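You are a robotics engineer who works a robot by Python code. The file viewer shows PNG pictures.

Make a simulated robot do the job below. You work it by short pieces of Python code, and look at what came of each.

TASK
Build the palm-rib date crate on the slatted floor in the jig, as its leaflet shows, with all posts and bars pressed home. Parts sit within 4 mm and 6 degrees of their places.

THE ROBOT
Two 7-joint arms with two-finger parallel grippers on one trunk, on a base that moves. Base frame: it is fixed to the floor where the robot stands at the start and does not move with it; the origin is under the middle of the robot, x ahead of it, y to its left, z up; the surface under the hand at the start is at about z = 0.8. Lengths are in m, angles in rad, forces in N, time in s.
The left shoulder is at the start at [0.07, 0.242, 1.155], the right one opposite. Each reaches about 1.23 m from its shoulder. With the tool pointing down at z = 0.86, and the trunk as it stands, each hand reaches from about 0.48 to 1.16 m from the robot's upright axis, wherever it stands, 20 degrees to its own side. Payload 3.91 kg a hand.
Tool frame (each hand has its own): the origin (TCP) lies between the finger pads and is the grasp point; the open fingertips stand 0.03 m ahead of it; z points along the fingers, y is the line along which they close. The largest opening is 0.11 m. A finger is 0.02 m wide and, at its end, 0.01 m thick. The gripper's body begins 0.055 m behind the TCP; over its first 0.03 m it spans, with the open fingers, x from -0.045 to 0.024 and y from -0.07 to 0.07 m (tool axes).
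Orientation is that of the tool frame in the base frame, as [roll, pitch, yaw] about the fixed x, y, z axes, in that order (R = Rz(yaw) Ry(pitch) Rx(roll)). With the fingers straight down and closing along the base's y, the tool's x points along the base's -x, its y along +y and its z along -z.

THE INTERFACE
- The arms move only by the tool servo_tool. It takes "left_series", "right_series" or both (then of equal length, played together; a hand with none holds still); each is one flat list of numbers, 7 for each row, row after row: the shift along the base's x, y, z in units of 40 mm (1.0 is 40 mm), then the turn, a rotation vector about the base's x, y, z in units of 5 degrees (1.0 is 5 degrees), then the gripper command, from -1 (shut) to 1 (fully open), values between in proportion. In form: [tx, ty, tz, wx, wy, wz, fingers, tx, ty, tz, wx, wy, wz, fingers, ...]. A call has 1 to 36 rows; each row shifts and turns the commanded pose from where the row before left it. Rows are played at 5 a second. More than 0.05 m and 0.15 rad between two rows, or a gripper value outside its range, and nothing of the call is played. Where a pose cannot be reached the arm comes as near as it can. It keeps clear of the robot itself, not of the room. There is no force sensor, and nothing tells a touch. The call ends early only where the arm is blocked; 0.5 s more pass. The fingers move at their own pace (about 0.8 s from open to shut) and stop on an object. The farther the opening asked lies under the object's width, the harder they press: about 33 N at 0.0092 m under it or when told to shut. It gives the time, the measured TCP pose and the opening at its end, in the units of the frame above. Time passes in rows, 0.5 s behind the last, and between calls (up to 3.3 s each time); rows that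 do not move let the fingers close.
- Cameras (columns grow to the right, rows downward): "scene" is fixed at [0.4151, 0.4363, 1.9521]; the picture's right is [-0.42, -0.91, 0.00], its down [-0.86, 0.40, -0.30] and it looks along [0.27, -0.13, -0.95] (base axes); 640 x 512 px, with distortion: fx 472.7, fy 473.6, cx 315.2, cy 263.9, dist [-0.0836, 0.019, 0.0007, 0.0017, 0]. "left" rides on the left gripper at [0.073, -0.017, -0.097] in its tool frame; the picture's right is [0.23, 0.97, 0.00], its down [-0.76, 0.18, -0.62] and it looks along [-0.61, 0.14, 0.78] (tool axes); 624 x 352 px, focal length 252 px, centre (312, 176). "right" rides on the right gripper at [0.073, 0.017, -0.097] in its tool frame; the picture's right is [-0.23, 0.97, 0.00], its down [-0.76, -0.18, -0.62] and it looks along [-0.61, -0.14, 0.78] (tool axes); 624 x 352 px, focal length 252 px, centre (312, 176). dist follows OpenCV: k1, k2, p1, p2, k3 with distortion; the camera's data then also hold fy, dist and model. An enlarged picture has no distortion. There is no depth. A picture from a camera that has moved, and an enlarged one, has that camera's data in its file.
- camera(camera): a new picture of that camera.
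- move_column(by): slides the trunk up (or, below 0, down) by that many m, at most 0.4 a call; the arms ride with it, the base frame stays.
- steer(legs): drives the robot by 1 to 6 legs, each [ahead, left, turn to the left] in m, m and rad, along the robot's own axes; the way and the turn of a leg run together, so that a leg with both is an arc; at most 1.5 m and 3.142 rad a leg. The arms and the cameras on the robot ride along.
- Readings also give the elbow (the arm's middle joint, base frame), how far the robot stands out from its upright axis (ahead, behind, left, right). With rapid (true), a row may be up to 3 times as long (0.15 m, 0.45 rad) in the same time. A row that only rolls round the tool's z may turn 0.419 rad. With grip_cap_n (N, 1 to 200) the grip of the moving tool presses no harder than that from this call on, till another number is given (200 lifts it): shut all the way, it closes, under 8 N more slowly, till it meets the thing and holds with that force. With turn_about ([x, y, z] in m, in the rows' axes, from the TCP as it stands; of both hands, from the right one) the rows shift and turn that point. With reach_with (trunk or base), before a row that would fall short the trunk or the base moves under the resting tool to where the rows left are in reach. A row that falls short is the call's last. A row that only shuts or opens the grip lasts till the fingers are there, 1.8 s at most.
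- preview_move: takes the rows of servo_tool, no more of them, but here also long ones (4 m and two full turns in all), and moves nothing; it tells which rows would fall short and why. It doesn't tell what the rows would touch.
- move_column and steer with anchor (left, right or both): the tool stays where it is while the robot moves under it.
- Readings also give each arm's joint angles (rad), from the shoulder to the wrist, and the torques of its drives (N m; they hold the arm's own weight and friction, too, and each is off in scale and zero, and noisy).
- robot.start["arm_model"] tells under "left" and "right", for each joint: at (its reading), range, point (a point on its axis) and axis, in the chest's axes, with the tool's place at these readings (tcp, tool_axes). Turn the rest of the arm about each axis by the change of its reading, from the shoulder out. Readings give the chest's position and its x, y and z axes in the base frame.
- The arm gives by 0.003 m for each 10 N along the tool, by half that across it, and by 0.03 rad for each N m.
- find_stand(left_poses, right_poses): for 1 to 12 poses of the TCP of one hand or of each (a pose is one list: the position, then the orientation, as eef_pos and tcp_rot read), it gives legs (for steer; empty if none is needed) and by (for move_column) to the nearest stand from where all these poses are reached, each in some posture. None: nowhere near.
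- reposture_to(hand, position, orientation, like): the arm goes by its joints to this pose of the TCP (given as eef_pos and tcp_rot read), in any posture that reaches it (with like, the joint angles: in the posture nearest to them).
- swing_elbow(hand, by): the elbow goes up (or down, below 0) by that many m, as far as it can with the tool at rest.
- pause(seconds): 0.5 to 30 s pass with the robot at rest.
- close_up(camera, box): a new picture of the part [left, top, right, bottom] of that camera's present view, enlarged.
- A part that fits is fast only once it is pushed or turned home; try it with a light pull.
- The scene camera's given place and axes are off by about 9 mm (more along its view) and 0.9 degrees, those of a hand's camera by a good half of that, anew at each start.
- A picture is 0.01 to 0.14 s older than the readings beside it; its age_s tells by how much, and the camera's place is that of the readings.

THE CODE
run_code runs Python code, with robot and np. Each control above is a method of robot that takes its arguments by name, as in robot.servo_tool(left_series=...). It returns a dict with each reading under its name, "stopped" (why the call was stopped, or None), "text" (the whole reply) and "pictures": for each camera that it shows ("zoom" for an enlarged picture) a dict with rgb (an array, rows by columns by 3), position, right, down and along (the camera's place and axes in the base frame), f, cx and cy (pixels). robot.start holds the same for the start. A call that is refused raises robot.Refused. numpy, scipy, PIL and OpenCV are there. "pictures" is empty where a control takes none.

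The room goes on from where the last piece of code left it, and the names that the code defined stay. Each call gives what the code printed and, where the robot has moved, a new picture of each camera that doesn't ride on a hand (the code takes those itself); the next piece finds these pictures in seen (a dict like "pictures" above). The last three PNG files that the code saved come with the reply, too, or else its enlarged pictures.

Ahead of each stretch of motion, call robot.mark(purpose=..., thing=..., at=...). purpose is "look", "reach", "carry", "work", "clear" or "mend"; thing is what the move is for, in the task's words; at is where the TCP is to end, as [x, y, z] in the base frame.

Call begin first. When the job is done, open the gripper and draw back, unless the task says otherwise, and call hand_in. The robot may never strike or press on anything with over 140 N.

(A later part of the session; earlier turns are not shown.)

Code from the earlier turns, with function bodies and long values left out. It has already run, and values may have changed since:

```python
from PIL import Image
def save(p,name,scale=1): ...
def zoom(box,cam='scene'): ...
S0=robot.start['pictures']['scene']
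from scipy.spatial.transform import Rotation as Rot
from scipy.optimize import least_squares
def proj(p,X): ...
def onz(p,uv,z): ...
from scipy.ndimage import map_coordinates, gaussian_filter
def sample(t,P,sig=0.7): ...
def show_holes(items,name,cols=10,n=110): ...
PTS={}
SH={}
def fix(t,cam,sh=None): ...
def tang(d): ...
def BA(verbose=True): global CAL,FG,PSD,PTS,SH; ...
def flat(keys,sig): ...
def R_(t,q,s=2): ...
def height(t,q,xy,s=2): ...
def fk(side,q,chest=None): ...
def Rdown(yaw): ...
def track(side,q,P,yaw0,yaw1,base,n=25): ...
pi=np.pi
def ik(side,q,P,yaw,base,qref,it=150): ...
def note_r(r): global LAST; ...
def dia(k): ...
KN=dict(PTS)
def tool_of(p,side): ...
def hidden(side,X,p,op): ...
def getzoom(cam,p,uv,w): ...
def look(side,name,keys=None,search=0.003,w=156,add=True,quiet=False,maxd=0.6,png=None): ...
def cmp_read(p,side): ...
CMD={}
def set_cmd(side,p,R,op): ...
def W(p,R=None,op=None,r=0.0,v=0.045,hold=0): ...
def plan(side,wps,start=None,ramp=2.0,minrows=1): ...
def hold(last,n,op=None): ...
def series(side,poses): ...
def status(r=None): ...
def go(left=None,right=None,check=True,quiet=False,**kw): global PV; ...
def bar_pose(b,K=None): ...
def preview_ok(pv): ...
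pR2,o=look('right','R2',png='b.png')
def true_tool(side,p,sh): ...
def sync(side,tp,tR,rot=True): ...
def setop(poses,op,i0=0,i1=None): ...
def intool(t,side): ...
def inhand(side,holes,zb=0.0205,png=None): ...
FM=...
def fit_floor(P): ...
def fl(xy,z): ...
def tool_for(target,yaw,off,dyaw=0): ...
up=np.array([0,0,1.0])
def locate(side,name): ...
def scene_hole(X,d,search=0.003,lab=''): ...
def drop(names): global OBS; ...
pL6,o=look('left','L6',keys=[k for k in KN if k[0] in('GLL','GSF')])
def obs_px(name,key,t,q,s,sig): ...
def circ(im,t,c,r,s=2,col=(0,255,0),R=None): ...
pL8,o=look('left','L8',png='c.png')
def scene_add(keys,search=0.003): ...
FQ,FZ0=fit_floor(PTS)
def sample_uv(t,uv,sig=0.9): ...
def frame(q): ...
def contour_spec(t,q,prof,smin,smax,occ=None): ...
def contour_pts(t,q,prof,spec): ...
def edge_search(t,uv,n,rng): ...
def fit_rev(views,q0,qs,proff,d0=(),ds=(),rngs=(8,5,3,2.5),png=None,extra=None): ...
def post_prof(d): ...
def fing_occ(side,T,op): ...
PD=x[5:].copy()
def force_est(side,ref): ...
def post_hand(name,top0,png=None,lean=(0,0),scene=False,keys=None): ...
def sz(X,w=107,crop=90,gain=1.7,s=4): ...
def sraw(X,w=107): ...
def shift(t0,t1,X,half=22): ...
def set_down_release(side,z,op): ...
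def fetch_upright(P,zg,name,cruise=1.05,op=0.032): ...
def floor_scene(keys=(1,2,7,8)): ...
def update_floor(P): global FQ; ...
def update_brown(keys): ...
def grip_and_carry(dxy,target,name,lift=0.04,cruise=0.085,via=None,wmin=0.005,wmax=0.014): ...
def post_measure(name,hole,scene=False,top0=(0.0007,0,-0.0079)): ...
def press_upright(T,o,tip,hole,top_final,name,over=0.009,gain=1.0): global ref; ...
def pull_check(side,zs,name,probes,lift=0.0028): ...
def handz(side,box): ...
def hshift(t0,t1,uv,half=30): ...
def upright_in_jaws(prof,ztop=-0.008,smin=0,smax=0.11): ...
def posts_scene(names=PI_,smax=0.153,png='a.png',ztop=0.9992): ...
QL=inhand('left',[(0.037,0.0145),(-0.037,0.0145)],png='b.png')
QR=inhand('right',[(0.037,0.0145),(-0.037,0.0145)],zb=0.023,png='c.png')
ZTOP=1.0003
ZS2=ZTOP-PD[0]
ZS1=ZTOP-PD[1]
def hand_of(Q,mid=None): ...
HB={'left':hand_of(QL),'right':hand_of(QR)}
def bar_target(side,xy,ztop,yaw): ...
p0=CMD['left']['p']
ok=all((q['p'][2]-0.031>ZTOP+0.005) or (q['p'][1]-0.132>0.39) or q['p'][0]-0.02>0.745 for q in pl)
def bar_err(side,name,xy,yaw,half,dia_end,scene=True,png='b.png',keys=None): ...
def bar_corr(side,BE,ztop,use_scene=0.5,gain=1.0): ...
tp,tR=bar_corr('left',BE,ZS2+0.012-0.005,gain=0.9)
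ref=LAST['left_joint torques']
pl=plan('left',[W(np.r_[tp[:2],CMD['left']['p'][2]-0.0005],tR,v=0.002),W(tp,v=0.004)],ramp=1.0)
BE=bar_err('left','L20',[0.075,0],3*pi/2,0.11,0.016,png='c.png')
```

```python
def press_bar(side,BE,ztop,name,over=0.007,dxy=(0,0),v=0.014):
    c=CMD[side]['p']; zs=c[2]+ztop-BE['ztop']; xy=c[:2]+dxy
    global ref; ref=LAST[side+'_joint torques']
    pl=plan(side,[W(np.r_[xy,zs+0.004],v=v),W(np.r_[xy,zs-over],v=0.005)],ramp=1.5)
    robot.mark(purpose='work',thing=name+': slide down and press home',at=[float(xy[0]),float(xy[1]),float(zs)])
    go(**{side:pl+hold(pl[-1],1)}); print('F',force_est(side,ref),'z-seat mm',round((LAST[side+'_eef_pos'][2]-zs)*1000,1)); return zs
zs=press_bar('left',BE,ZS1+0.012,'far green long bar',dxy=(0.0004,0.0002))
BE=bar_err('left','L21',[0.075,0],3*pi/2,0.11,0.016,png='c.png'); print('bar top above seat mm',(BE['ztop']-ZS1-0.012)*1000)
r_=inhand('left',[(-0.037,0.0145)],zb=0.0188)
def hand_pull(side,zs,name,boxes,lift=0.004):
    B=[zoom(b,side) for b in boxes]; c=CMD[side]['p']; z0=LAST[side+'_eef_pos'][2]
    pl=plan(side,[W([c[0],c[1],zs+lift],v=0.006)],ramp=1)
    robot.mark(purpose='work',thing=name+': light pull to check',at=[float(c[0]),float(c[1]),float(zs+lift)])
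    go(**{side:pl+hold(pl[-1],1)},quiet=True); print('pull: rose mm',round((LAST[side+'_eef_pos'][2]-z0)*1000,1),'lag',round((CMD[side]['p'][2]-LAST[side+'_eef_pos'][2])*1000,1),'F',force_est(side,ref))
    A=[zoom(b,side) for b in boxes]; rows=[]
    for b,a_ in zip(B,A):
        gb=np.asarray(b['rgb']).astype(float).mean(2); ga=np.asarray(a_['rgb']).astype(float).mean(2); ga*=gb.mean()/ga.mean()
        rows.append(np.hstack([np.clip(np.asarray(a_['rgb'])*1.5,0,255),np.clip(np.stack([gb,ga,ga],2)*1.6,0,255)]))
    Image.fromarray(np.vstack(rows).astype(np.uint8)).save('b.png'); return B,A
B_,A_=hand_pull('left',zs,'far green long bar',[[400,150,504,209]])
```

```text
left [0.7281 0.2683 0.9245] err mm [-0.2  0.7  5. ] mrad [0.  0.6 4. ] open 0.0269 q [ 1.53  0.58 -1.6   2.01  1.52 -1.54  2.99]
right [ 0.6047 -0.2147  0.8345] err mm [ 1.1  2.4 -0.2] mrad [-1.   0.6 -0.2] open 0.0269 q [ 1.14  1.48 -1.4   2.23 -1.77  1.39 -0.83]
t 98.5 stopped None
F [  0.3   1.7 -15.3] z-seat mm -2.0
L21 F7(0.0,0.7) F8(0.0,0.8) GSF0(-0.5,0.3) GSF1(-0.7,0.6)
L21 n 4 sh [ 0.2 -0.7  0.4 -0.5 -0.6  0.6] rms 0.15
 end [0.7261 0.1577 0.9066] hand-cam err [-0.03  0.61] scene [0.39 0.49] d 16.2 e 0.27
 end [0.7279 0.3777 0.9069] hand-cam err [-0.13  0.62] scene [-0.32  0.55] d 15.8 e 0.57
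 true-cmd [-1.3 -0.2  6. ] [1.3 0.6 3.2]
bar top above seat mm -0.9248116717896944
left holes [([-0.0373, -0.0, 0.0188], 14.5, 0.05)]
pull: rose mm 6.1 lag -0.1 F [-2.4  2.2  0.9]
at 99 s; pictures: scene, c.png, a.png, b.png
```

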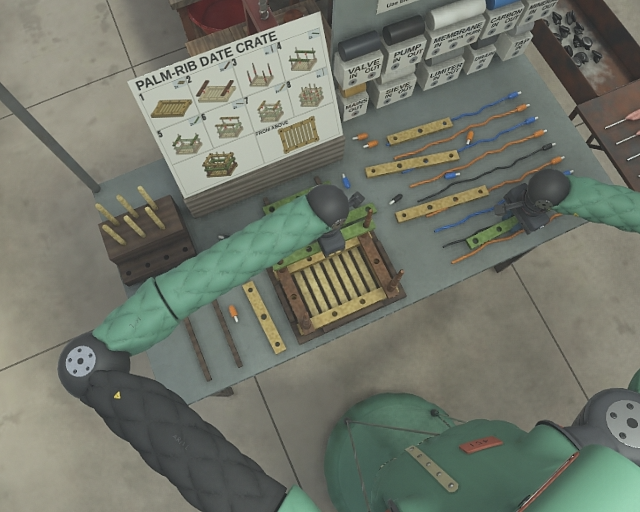

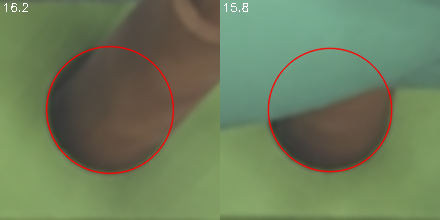

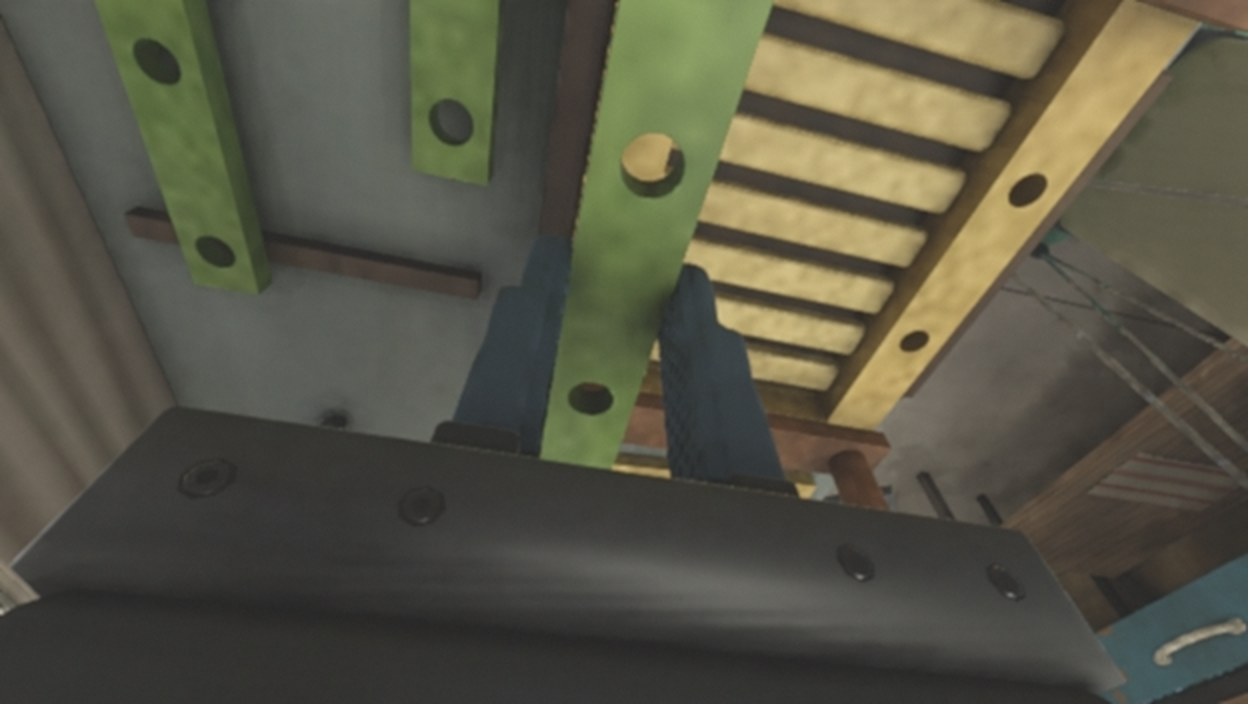

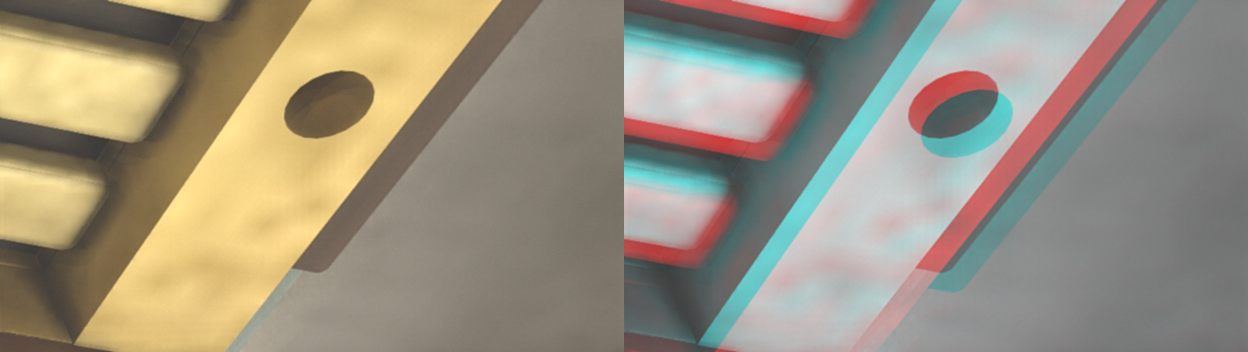

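```python
zs-=0.001; c=CMD['left']['p']
pl=plan('left',[W([c[0],c[1],zs-0.012],v=0.005)],ramp=1)
robot.mark(purpose='work',thing='far green long bar: press home again',at=[float(c[0]),float(c[1]),float(zs)])
go(left=pl+hold(pl[-1],2)); print('F',force_est('left',ref),'z-seat mm',round((LAST['left_eef_pos'][2]-zs)*1000,1))
r_=inhand('left',[(-0.037,0.0145)],zb=0.0188)
BE=bar_err('left','L22',[0.075,0],3*pi/2,0.11,0.016,png='c.png'); print('bar top above seat mm',(BE['ztop']-ZS1-0.012)*1000)
B_,A_=hand_pull('left',zs,'far green long bar',[[400,150,504,209]],lift=0.003)
```

```text
left [0.7266 0.2677 0.9248] err mm [-1.7  0.1 11.3] mrad [0.  1.6 6. ] open 0.0269 q [ 1.52  0.58 -1.6   2.    1.51 -1.54  2.99]
right [ 0.6046 -0.2147  0.8342] err mm [ 1.   2.4 -0.5] mrad [-1.   0.6 -0.2] open 0.0269 q [ 1.14  1.48 -1.4   2.23 -1.77  1.39 -0.83]
t 100.9 stopped None
F [  1.2   0.4 -25.4] z-seat mm -0.7
left holes [([-0.0373, -0.0, 0.0188], 14.48, 0.09)]
L22 F7(-1.4,0.1) F8(-1.3,0.0) GSF0(-1.9,-0.4) GSF1(-1.9,-0.0)
L22 n 4 sh [ 1.1 -0.1  0.3  0.  -2.  -0.2] rms 0.19
 end [0.7266 0.1569 0.9066] hand-cam err [ 0.47 -0.24] scene [ 0.58 -0.32] d 16.1 e 0.59
 end [0.7281 0.3769 0.9069] hand-cam err [ 0.02 -0.24] scene [-0.93 -0.33] d 14.6 e 0.82
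 true-cmd [-1. -1. 12.] [1.4 1.6 4.8]
bar top above seat mm -0.9473822827904439
pull: rose mm 5.6 lag -1.9 F [-1.4  2.4  0.4]
at 102 s; pictures: scene, c.png, a.png, b.png
```

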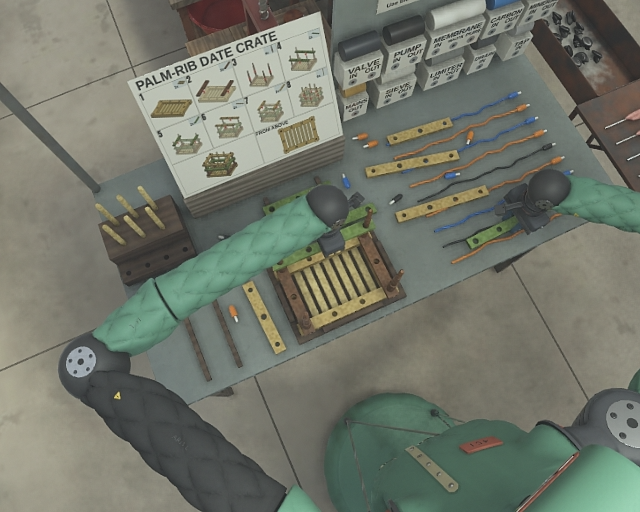

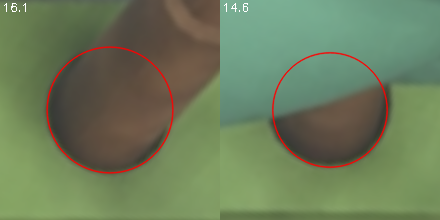

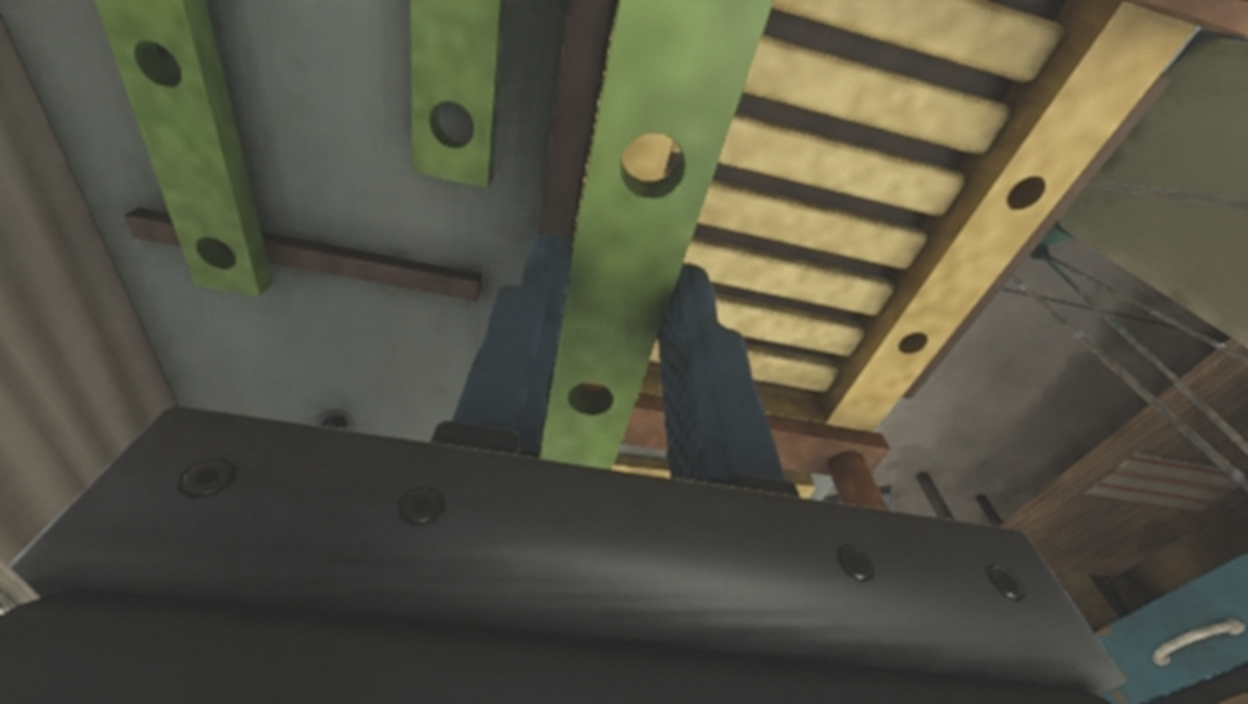

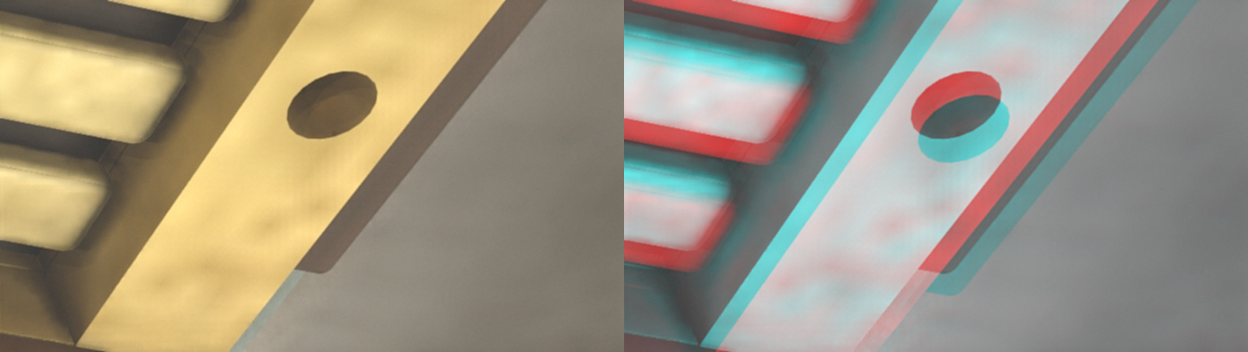

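```python
for side,p,qs in(('left',pL8,[(175,406),(1022,532),(15,565),(1125,680),(70,430),(135,374)]),('right',pR2,[(238,503),(1057,370),(145,640),(1203,510)])):
    t=intool(p,side)
    for q in qs: print(side,q,onz(t,np.array(q)/2,-0.055)[0].round(4))
# leaflet stand and board: scene + left hand (L6) views
s0f=fix(S0,'scene'); l6=fix(pL6,'left',SH['L6']); l8=fix(pL8,'left',SH['L8'])
zz=zoom([165,130,365,290]); save(zz,'a.png',2)
zg=zoom([285,165,392,250]); save(zg,'b.png',2)
print(PTS['GSN',0],PTS['GSN',2],[KN['GSF',i] for i in range(3)])
save(pL6,'c.png',2)
```

```text
left (175, 406) [ 0.0224 -0.0547 -0.055 ]
left (1022, 532) [ 0.0221  0.0554 -0.055 ]
left (15, 565) [-0.0213 -0.0898 -0.055 ]
left (1125, 680) [-0.0219  0.1169 -0.055 ]
left (70, 430) [ 0.0153 -0.0679 -0.055 ]
left (135, 374) [ 0.0267 -0.0573 -0.055 ]
right (238, 503) [ 0.0223 -0.0553 -0.055 ]
right (1057, 370) [ 0.022   0.0553 -0.055 ]
right (145, 640) [-0.0133 -0.1054 -0.055 ]
right (1203, 510) [-0.014   0.0853 -0.055 ]
[0.79129567 0.25670171 0.82730368] [0.79233787 0.10728649 0.81326275] [array([0.89343091, 0.33611395, 0.82057907]), array([0.89321665, 0.26098028, 0.82046704]), array([0.89279691, 0.18604614, 0.82051021])]
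at 102 s; pictures: a.png, b.png, c.png
```

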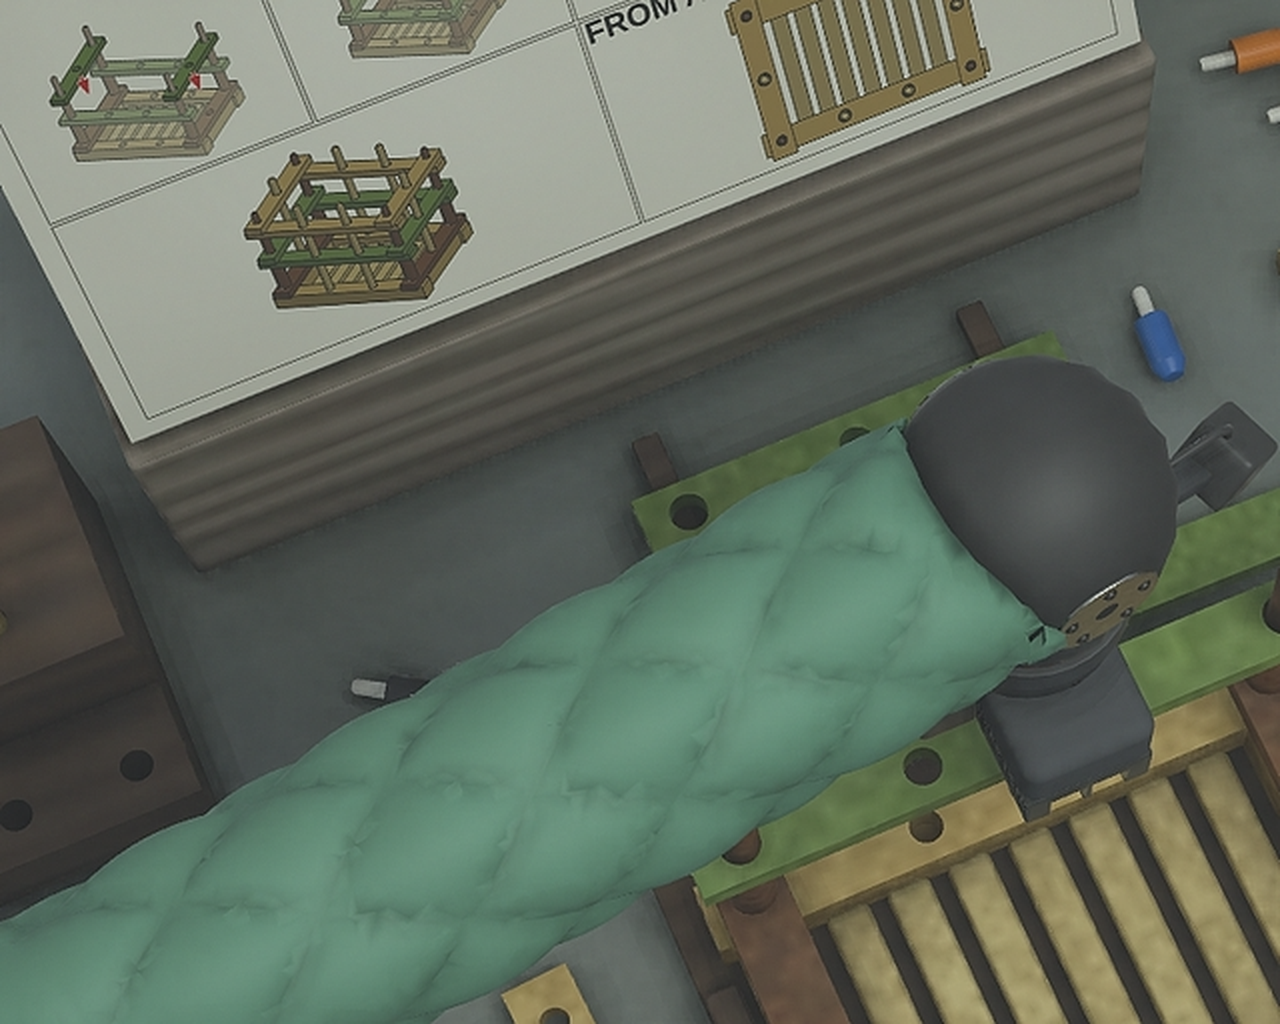

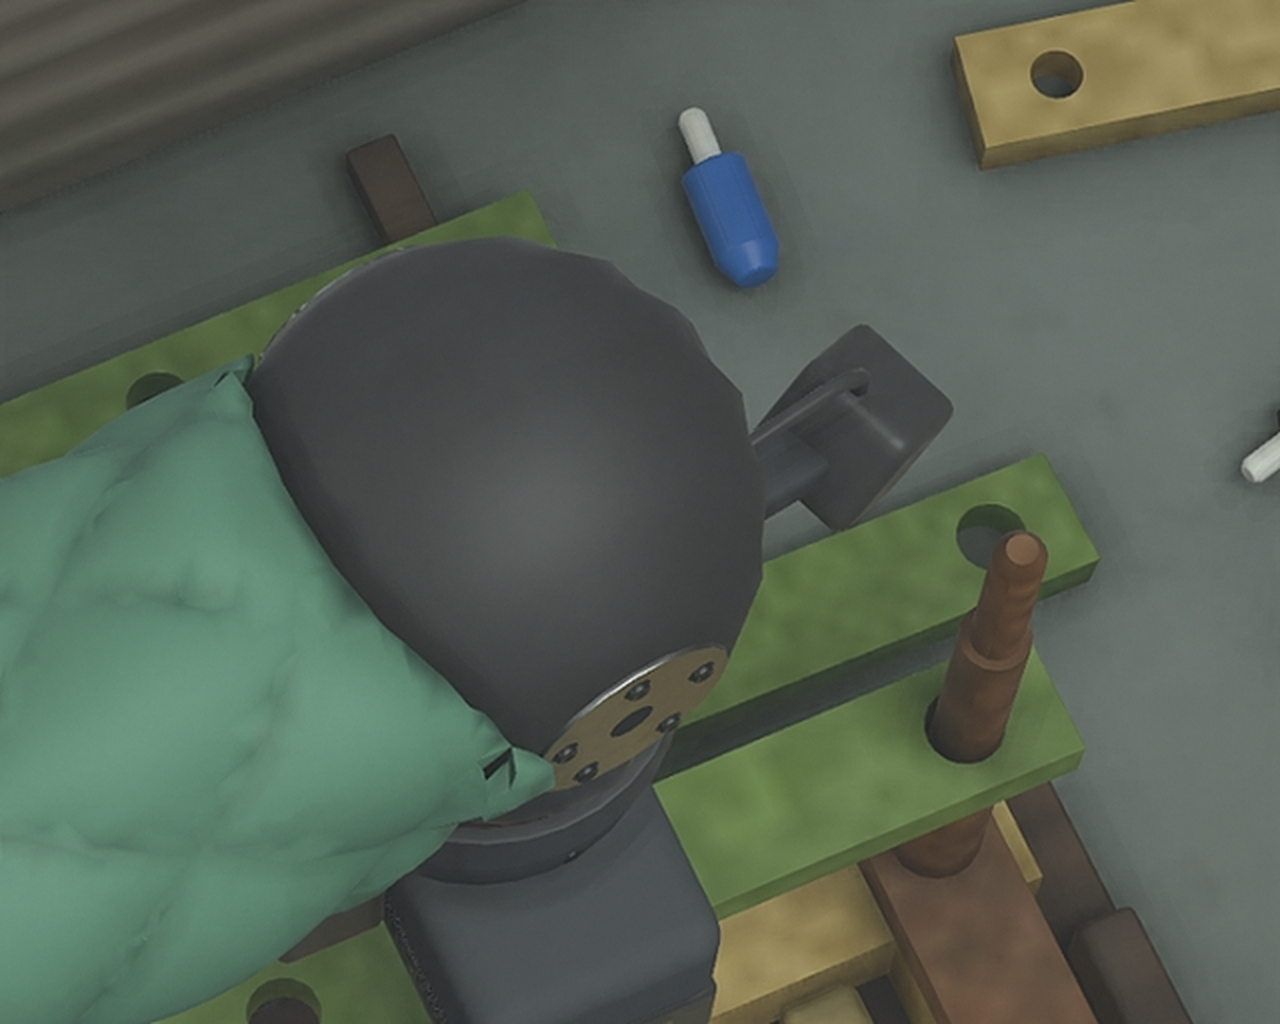

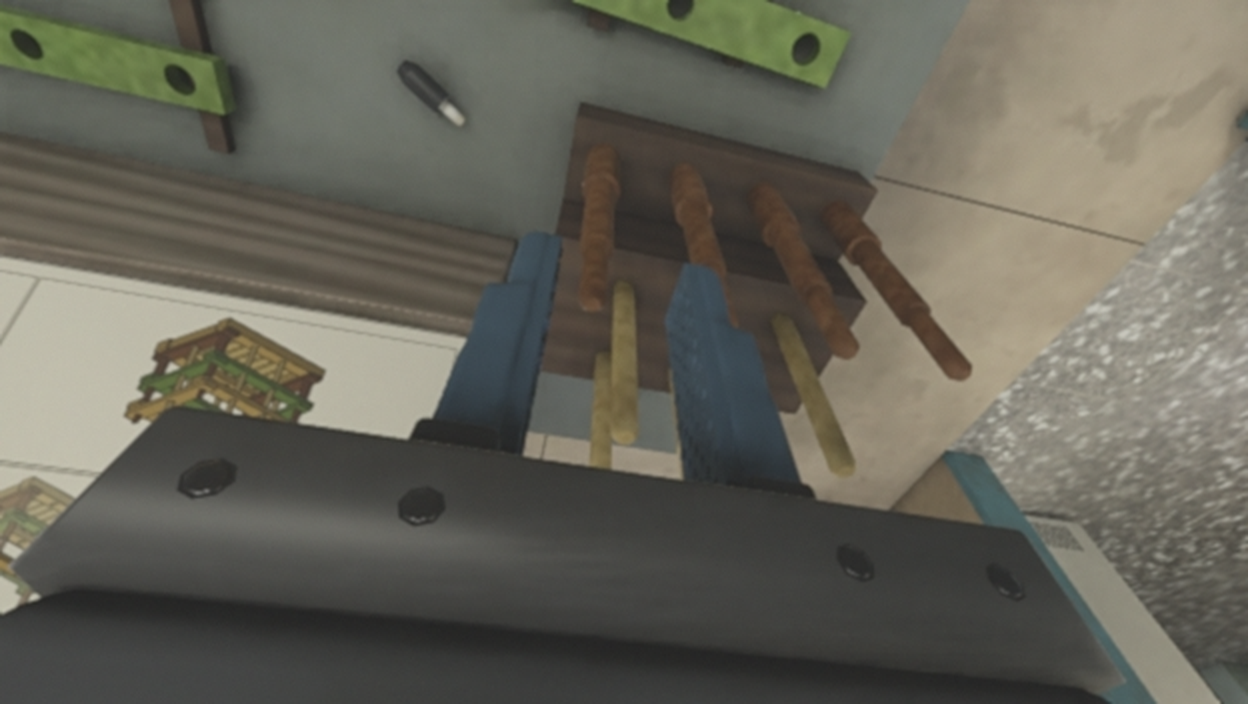

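```python
zzf=fix(zz,'scene'); b=onz(zzf,np.array([(200,570),(1140,195)])/2,0.7997); print('stand',b.round(3),height(zzf,(130,462),b[0]).round(3))
assert b[:,0].min()>0.957
ZS1=0.8947; c=CMD['left']['p']
pl=plan('left',[W([c[0],c[1],zs-0.004],v=0.005)],ramp=1)
robot.mark(purpose='work',thing='far green long bar: seat on the shoulders',at=[float(c[0]),float(c[1]),float(zs)])
go(left=pl+plan('left',[W([c[0],c[1],zs-0.0015])],start=pl[-1],ramp=0.01)+hold(dict(p=np.r_[c[:2],zs-0.0015],R=CMD['left']['R'],op=0),1,0.05),quiet=True); print(LAST['left_opening'],LAST['left_eef_pos'])
CMD['left']['p']=CMD['left']['p']+[-0.0005,-0.0005,0.0003]
cS,aS,_,_=bar_pose('GSF'); gl=np.r_[cS[:2],0.842]; p0=CMD['left']['p']
pl=plan('left',[W(p0+up*0.05,r=0.022,v=0.025),W(np.r_[gl[:2],0.965],aS+pi,r=0.06,v=0.04),W(gl,v=0.025)])
assert all(q['p'][2]-0.03>0.913 or q['p'][0]-0.06>0.75 or abs(q['p'][0]-p0[0])<0.004 for q in pl)
tp,tR=bar_target('right',[-0.075,0],ZTOP+0.012+0.007,pi/2); p0=CMD['right']['p']
pr=plan('right',[W(p0+up*0.035,v=0.025),W([0.595,-0.14,1.075],r=0.09),W(tp+up*0.03,tR,r=0.028),W(tp,v=0.02)])
assert all((q['p'][2]-0.035>ZTOP+0.008) or q['p'][1]+0.132<0.11 or abs(q['p'][1]-tp[1])<0.002 for q in pr); print(len(pl),len(pr))
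robot.mark(purpose='carry',thing='right green long bar (the left hand reaches for the far green short bar)',at=[float(tp[0]),float(tp[1]),float(ZS1+0.035)])
go(left=pl+hold(pl[-1],1)+hold(pl[-1],4,0.0),right=pr)
for k in [k for k in KN if k[0]=='GSF']: KN.pop(k)
P=floor_scene(keys=(1,2,7,8)); 
r_=inhand('left',[(0.0,0.0145)],zb=0.0215,png='c.png')
BE=bar_err('right','R8',[-0.075,0],pi/2,0.11,0.016)
```

```text
stand [[0.962 0.528 0.8  ]
 [0.958 0.1   0.8  ]] [0.962 0.528 0.91 ]
0.0498 [0.7268, 0.2684, 0.9232]
13 19
left [0.8923 0.2611 0.8423] err mm [-0.8  0.1  0.3] mrad [2.  1.6 2. ] open 0.0273 q [ 1.47  0.45 -1.64  1.58  1.47 -1.46  2.7 ]
right [0.5786 0.2708 1.0427] err mm [1.5 0.7 0.7] mrad [-1.   1.6  3.6] open 0.0269 q [ 1.59  0.5  -1.41  2.27 -1.45  1.7   0.21]
t 108.4 stopped None
7 [-0.11  0.1   0.  ]
left holes [([-0.0001, 0.0001, 0.0215], 14.77, 0.11)]
R8 F2(1.2,1.0) YLF0(1.3,0.2) YLN0(1.0,0.5) BR_1(1.2,1.1)
R8 n 4 sh [-0.9 -1.2 -0.1  0.3  1.3  1.4] rms 0.42
 end [0.5791 0.3786 1.0202] hand-cam err [1.08 0.16] scene [1.74 0.55] d 15.9 e 0.08
 end [0.5782 0.1586 1.0207] hand-cam err [2.11 0.15] scene [2.11 0.49] d 16.0 e 0.25
 true-cmd [1.6 0.2 1.2] [-2.1  1.3  4.7]
at 108 s; pictures: scene, c.png, b.png, a.png
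```

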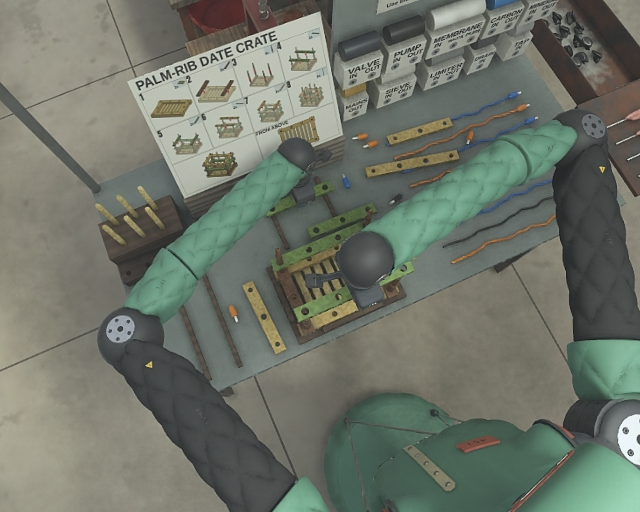

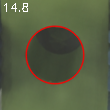

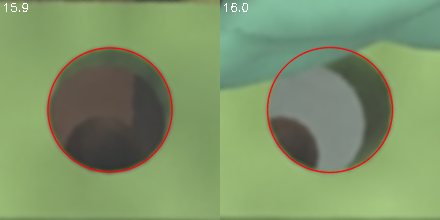

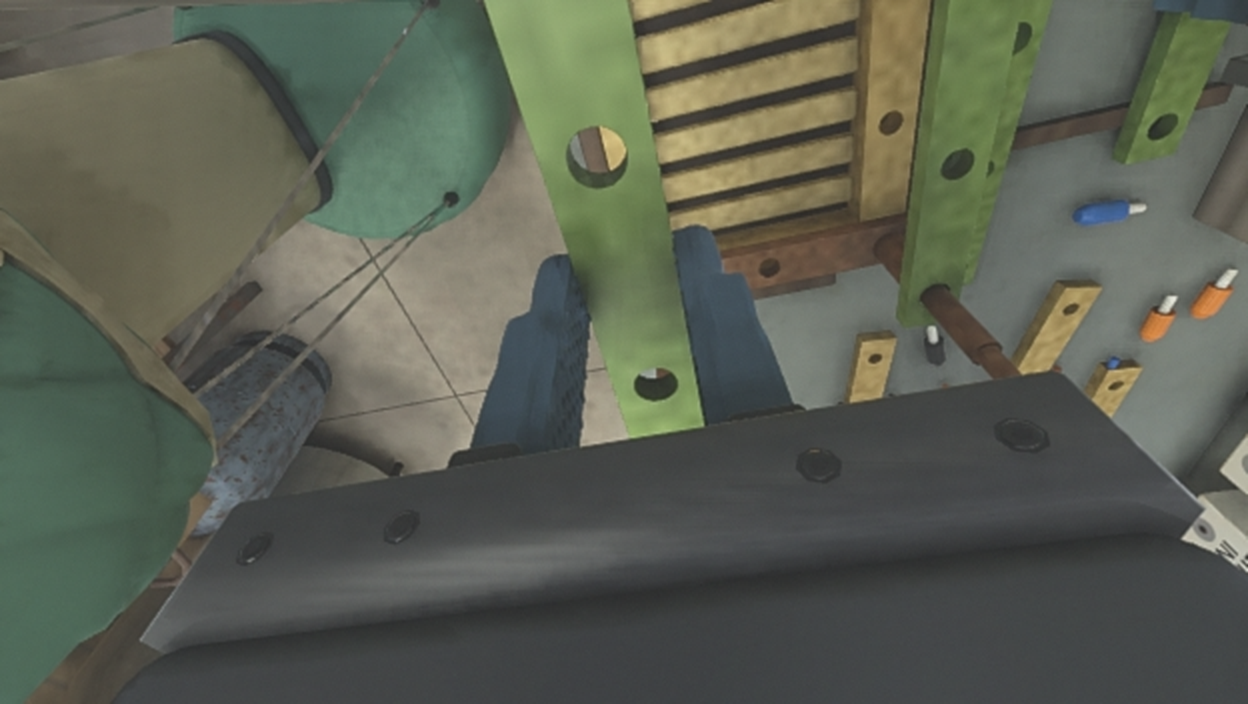

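```python
def find_hole2(t,c,r0,post=None,rng=0.0018,free_r=False,mask=None):
    # colour edge, known radius, arcs hidden by an upright (post=(xy,r,ztop)) left out
    c=np.array(c,float); ang=np.linspace(0,2*pi,72,endpoint=False); D=np.c_[np.cos(ang),np.sin(ang),0*ang]; r=r0
    for it,rr in enumerate((rng,0.001,0.0006)):
        keep=np.ones(len(D),bool); P=c+D*(r0+0.0006)
        if post is not None:
            for j,p in enumerate(P):
                d=t['position']-p; Q=p+d*np.linspace(0,(post[2]-p[2])/d[2],60)[:,None]; keep[j]=np.linalg.norm(Q[:,:2]-post[0],axis=1).min()>post[1]+0.0008
        if mask: keep&=np.array([not mask(p) for p in P])
        rs=np.linspace(r-rr,r+rr,41); v=sample(t,c[None,None]+D[keep][:,None]*rs[None,:,None]); v=gaussian_filter(v,(0,1.0,0))
        out=np.median(sample(t,c+D[keep]*(r0+0.0022)),0); sim=np.linalg.norm(sample(t,c+D[keep]*(r+rr+0.0004))-out,axis=1)
        dist=np.linalg.norm(v-out,axis=2); g=-np.gradient(dist,axis=1); k=g[:,1:-1].argmax(1)+1; ii=np.arange(len(k)); a,b,d=g[ii,k-1],g[ii,k],g[ii,k+1]
        re=rs[k]+np.clip(0.5*(a-d)/(a-2*b+d-1e-9),-1,1)*(rs[1]-rs[0]); w=(sim<22)&(b*20/(rr/0.001)>6); pts=(c[:2]+D[keep,:2]*re[:,None])[w]
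        if w.sum()<8: return c,r,1.0,0
        res=least_squares(lambda q:np.r_[np.hypot(*(pts-q[:2]).T)-q[2],(q[2]-r0)*(0.01 if free_r else 5)],[c[0],c[1],r],loss='cauchy',f_scale=0.00015,x_scale=0.001)
        c=np.r_[res.x[:2],c[2]]; r=res.x[2]
    return c,r,float(np.percentile(np.abs(res.fun[:-1]),70)),int(w.sum())
def bar_err(side,name,xy,yaw,half,dia_end,scene=True,png='b.png',keys=None):
    p,o=look(side,name,keys=keys); T=locate(side,name); c=T[0]+T[1]@HB[side]['c']; ax=T[1]@np.array([np.cos(HB[side]['dy']),np.sin(HB[side]['dy']),0])
    u=np.array([np.cos(FQ[2]+yaw),np.sin(FQ[2]+yaw),0]); items=[]; E=[];ES=[]
    for sg in(1,-1):
        Xh=c+sg*half*ax; Xp=fl(xy,Xh[2])+sg*half*u; E.append(Xh-Xp); s=''
        if scene:
            t=fix(sraw(Xh),'scene'); post=(Xp[:2],0.0052 if Xh[2]>ZS2 else 0.0072,ZTOP) if Xh[2]<ZTOP else None
            cc,r,e,n=find_hole2(t,Xh,dia_end/2,post); items.append(('%.1f n%d'%(r*2000,n),t,cc,r)); good=e<0.00016 and n>=24; ES.append(cc-Xp if good else None)
            s='scene %s e %.2f n %d %s'%(((cc-Xp)[:2]*1000).round(2),e*1000,n,good)
        print(' end',Xh.round(4),'hand-cam err',((Xh-Xp)[:2]*1000).round(2),s)
    if items: show_holes(items,png,cols=2,n=260)
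    print(' true-cmd',((T[0]-CMD[side]['p'])*1000).round(1),(Rot.from_matrix(T[1]@CMD[side]['R'].T).as_rotvec()*1000).round(1))
    save(p,'a.png',1.5)
    return dict(T=T,E=E,ES=ES,u=u,half=half,ztop=c[2])
BE=bar_err('right','R8b',[-0.075,0],pi/2,0.11,0.016)
tp,tR=bar_corr('right',BE,ZS2+0.015,use_scene=0.7)
pr=plan('right',[W(np.r_[tp[:2],CMD['right']['p'][2]-0.005],tR,v=0.006,r=0.003),W(tp,v=0.012)],ramp=1.5)
go(right=pr)
BE=bar_err('right','R9',[-0.075,0],pi/2,0.11,0.016)
```

```text
R8b F2(1.2,1.0) YLF0(1.3,0.2) YLN0(1.0,0.5) BR_1(1.2,1.1)
R8b n 4 sh [-0.9 -1.2 -0.   0.3  1.3  1.4] rms 0.42
 end [0.5791 0.3786 1.0203] hand-cam err [1.07 0.16] scene [1.74 0.53] e 0.07 n 72 True
 end [0.5782 0.1586 1.0207] hand-cam err [2.1  0.15] scene [2.13 0.51] e 0.10 n 53 True
 true-cmd [1.6 0.2 1.2] [-2.1  1.3  4.7]
corr mm [-1.76 -0.55] yaw mrad -2.6
left [0.8923 0.2611 0.8423] err mm [-0.8  0.1  0.3] mrad [2.  1.6 2. ] open 0.0273 q [ 1.47  0.45 -1.64  1.58  1.47 -1.46  2.7 ]
right [0.5754 0.2703 0.9951] err mm [0.1 0.7 0.4] mrad [-3.   1.6 -4.8] open 0.0269 q [ 1.54  0.51 -1.46  2.29 -1.54  1.67  0.22]
t 109.8 stopped None
R9 F2(-0.8,-0.0) BR_1(-0.6,0.5)
R9 n 2 sh [ 0.2  0.2  0.7 -0.3 -0.4  0.8] rms 0.39
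 end [0.5771 0.3781 0.9727] hand-cam err [-0.96 -0.3 ] scene [-0.59 -0.23] e 0.07 n 47 True
 end [0.5738 0.1581 0.9734] hand-cam err [-2.33 -0.28] scene [-2.18 -0.36] e 0.09 n 39 True
 true-cmd [0.2 0.3 1. ] [-3.2  2.  -3.6]
at 110 s; pictures: scene, b.png, a.png
```

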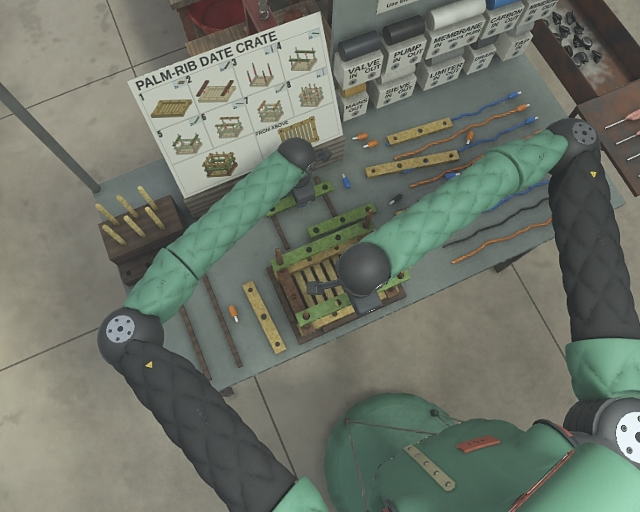

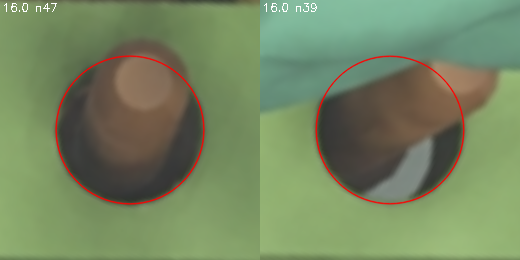

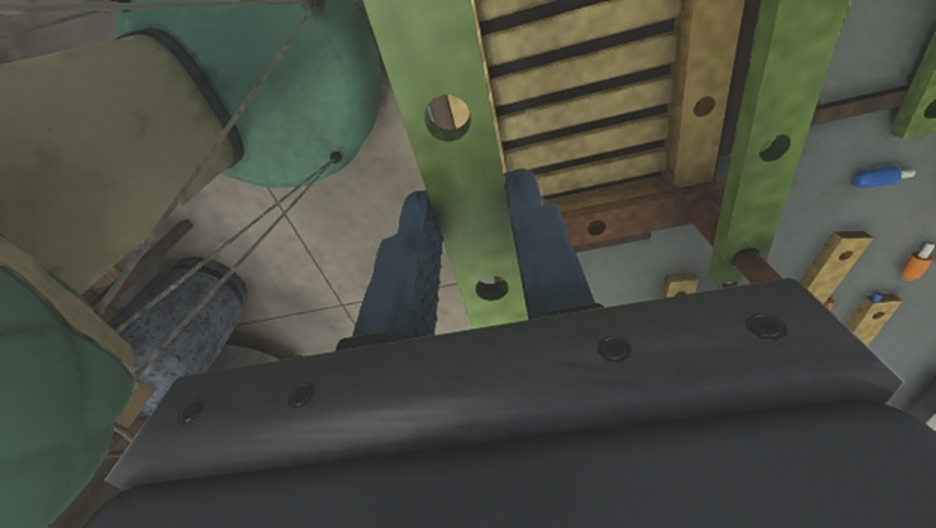

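```python
tp,tR=bar_corr('right',BE,ZS2+0.014,use_scene=0.7,gain=0.85)
go(right=plan('right',[W(tp,tR,v=0.003)],ramp=1.0))
BE=bar_err('right','R10',[-0.075,0],pi/2,0.11,0.016)
```

```text
corr mm [1.53 0.15] yaw mrad 6.9
left [0.8923 0.2611 0.8423] err mm [-0.8  0.1  0.3] mrad [2.  1.6 2. ] open 0.0273 q [ 1.47  0.45 -1.64  1.58  1.47 -1.46  2.7 ]
right [0.5768 0.2694 0.9946] err mm [ 0.2 -0.3  0.8] mrad [-2.   3.6 -0.7] open 0.0269 q [ 1.53  0.51 -1.46  2.28 -1.54  1.67  0.21]
t 110.5 stopped None
R10 F2(-0.4,-0.2) BR_1(-0.2,0.0)
R10 n 2 sh [ 0.1  0.3  0.4  0.1 -0.3  0.3] rms 0.27
 end [0.578  0.3778 0.9718] hand-cam err [-0.05 -0.65] scene [ 0.58 -0.5 ] e 0.07 n 48 True
 end [0.577  0.1578 0.9726] hand-cam err [ 0.91 -0.65] scene [ 1.07 -0.59] e 0.08 n 30 True
 true-cmd [ 0.9 -0.2  1. ] [-3.5  2.6  1.1]
at 111 s; pictures: scene, b.png, a.png
```

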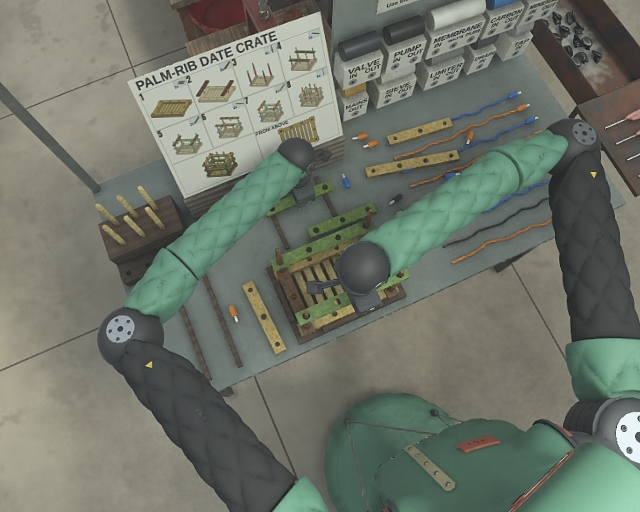

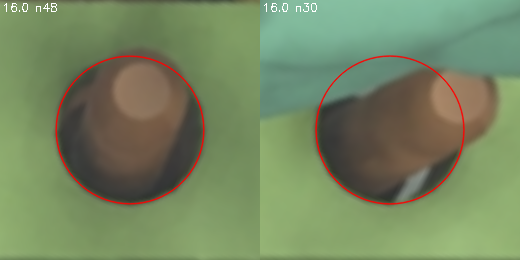

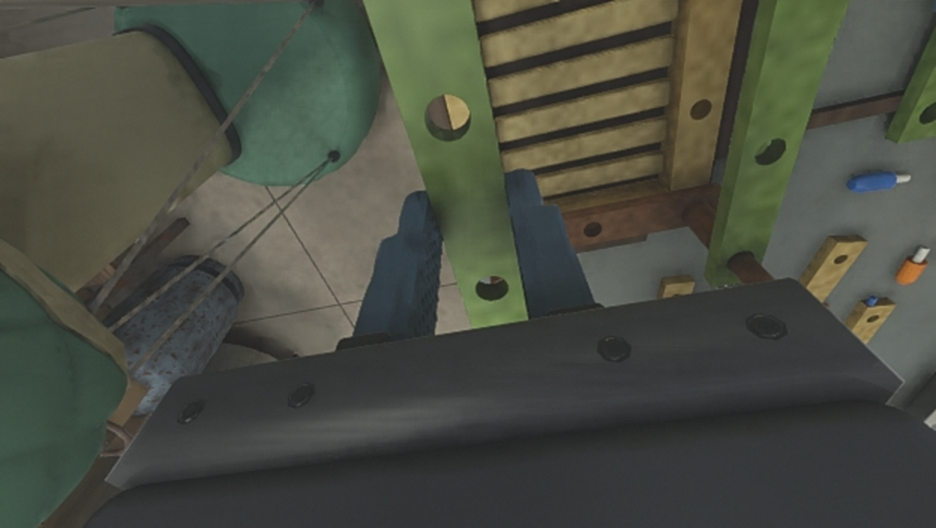

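```python
tp,tR=bar_corr('right',BE,ZS2+0.012-0.005,use_scene=0.7,gain=0.4)
ref=LAST['right_joint torques']
go(right=plan('right',[W(tp,tR,v=0.003)],ramp=1.0)); print('F',force_est('right',ref))
BE=bar_err('right','R11',[-0.075,0],pi/2,0.11,0.016); print('bar bottom below shoulder mm',(ZS2-(BE['ztop']-0.012))*1000)
def inhand2(side,holes,zb,png=None):
    p=robot.camera(camera=side)['pictures'][side]; pt=intool(p,side); res=[]; items=[]
    for x,d in holes:
        X=np.array([x,0,zb]); t=intool(getzoom(side,p,proj(pt,X)[0],156),side)
        c,r,e,n=find_hole2(t,X,d/2,rng=0.003,free_r=True); k=d/2/r; cp=pt['position']; res.append(cp+(c-cp)*k); items.append(('%.1f'%(r*2000),t,c,r))
        print(side,'hole',c.round(4),'d',round(r*2000,2),'e',round(e*1000,2),n,'-> by size',res[-1].round(4))
    if png: show_holes(items,png,cols=len(items),n=200)
    return res
inhand2('right',[(0.0353,0.01452),(-0.0387,0.01452)],0.0227,png='c.png')
```

```text
corr mm [-0.64  0.44] yaw mrad -2.9
left [0.8922 0.2613 0.8423] err mm [-0.9  0.3  0.3] mrad [2.  1.6 2. ] open 0.0273 q [ 1.47  0.45 -1.64  1.58  1.47 -1.46  2.7 ]
right [0.5776 0.2705 0.9893] err mm [1.2 0.6 2.5] mrad [-14.    1.7   2.4] open 0.027 q [ 1.53  0.51 -1.47  2.28 -1.55  1.67  0.21]
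t 111.6 stopped None
F [-0.5  2.  -4.9]
R11 F2(-0.1,0.4) BR_1(-0.1,0.8)
R11 n 2 sh [-0.1 -0.2  0.5 -0.7  0.2  0.5] rms 0.31
 end [0.5781 0.3777 0.9651] hand-cam err [ 0.08 -0.68] scene [ 0.14 -0.69] e 0.08 n 48 True
 end [0.5769 0.1578 0.9684] hand-cam err [ 0.81 -0.66] scene [ 1.31 -1.18] e 0.07 n 30 True
 true-cmd [ 1.2 -0.1  2.5] [-15.1   2.5   1.2]
bar bottom below shoulder mm 3.4296964570139643
right hole [ 0.0354 -0.      0.0227] d 14.61 e 0.08 72 -> by size [0.0356 0.0001 0.0219]
right hole [-0.0395 -0.0002  0.0227] d 14.74 e 0.07 72 -> by size [-0.0378  0.0001  0.0208]
at 112 s; pictures: scene, b.png, a.png, c.png
```

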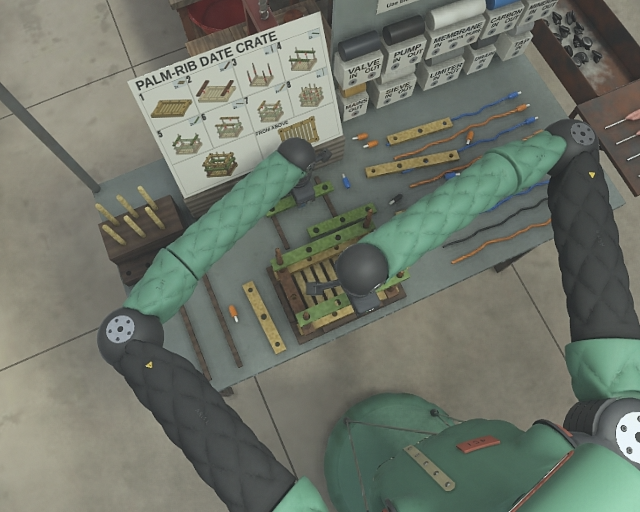

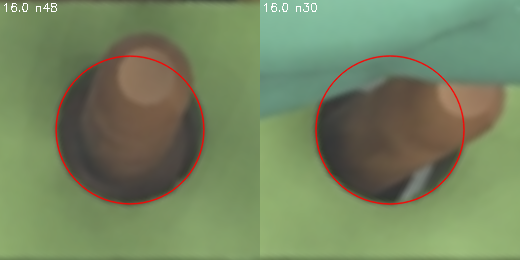

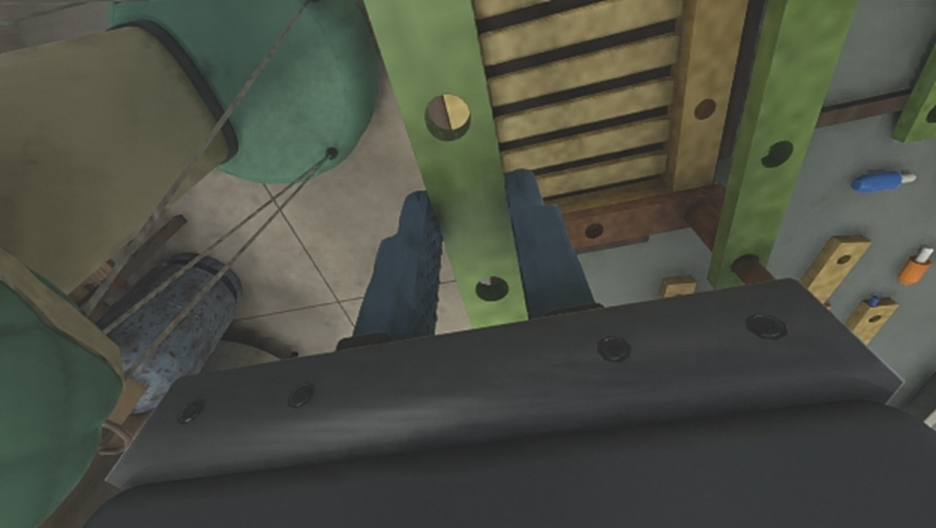

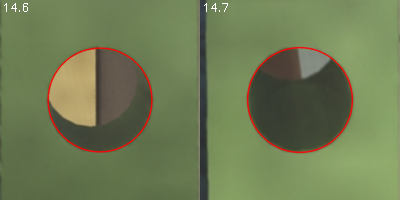

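```python
c=CMD['right']; R1=Rot.from_rotvec([0,0,-0.003]).as_matrix()@c['R']; p1=c['p']+[-0.0004,0.0005,0]
robot.mark(purpose='mend',thing='near green long bar: right end caught on the post shoulder',at=[float(x) for x in p1])
a_=dict(p=c['p']+up*0.003,R=c['R'],op=0.0); b_=dict(p=p1+up*0.0035,R=R1,op=0.0)
pr=[a_,b_]+plan('right',[W(p1-up*0.001,v=0.003)],start=b_,ramp=1.0)
go(right=pr); print('F',force_est('right',ref))
BE=bar_err('right','R12',[-0.075,0],pi/2,0.11,0.016); print('bar bottom below shoulder mm',(ZS2-(BE['ztop']-0.012))*1000)
inhand2('right',[(0.0353,0.01452),(-0.0387,0.01452)],0.0227)
```

```text
left [0.8922 0.2611 0.8424] err mm [-0.9  0.1  0.4] mrad [2.  1.6 2. ] open 0.0273 q [ 1.47  0.45 -1.64  1.58  1.47 -1.46  2.7 ]
right [0.5762 0.271  0.9879] err mm [0.2 0.6 2.1] mrad [-2.   2.6  5.4] open 0.0269 q [ 1.52  0.51 -1.47  2.29 -1.56  1.66  0.21]
t 113.0 stopped None
F [-0.1  4.7 -1. ]
R12 F2(-0.5,1.2) BR_1(-0.2,1.4)
R12 n 2 sh [ 0.  -0.7  0.6 -0.8 -0.5 -0.6] rms 0.11
 end [0.577  0.3787 0.9645] hand-cam err [-1.07  0.29] scene [-0.7   0.53] e 0.06 n 47 True
 end [0.5759 0.1587 0.9652] hand-cam err [-0.19  0.29] scene [ 0.34 -0.  ] e 0.07 n 35 True
 true-cmd [0.5 0.1 1.7] [-3.1  3.1  4.9]
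bar bottom below shoulder mm 5.330231738950308
right hole [0.0354 0.     0.0227] d 14.61 e 0.08 72 -> by size [0.0356 0.0001 0.0219]
right hole [-0.0395 -0.0002  0.0227] d 14.75 e 0.06 72 -> by size [-0.0378  0.0001  0.0208]
at 113 s; pictures: scene, b.png, a.png
```

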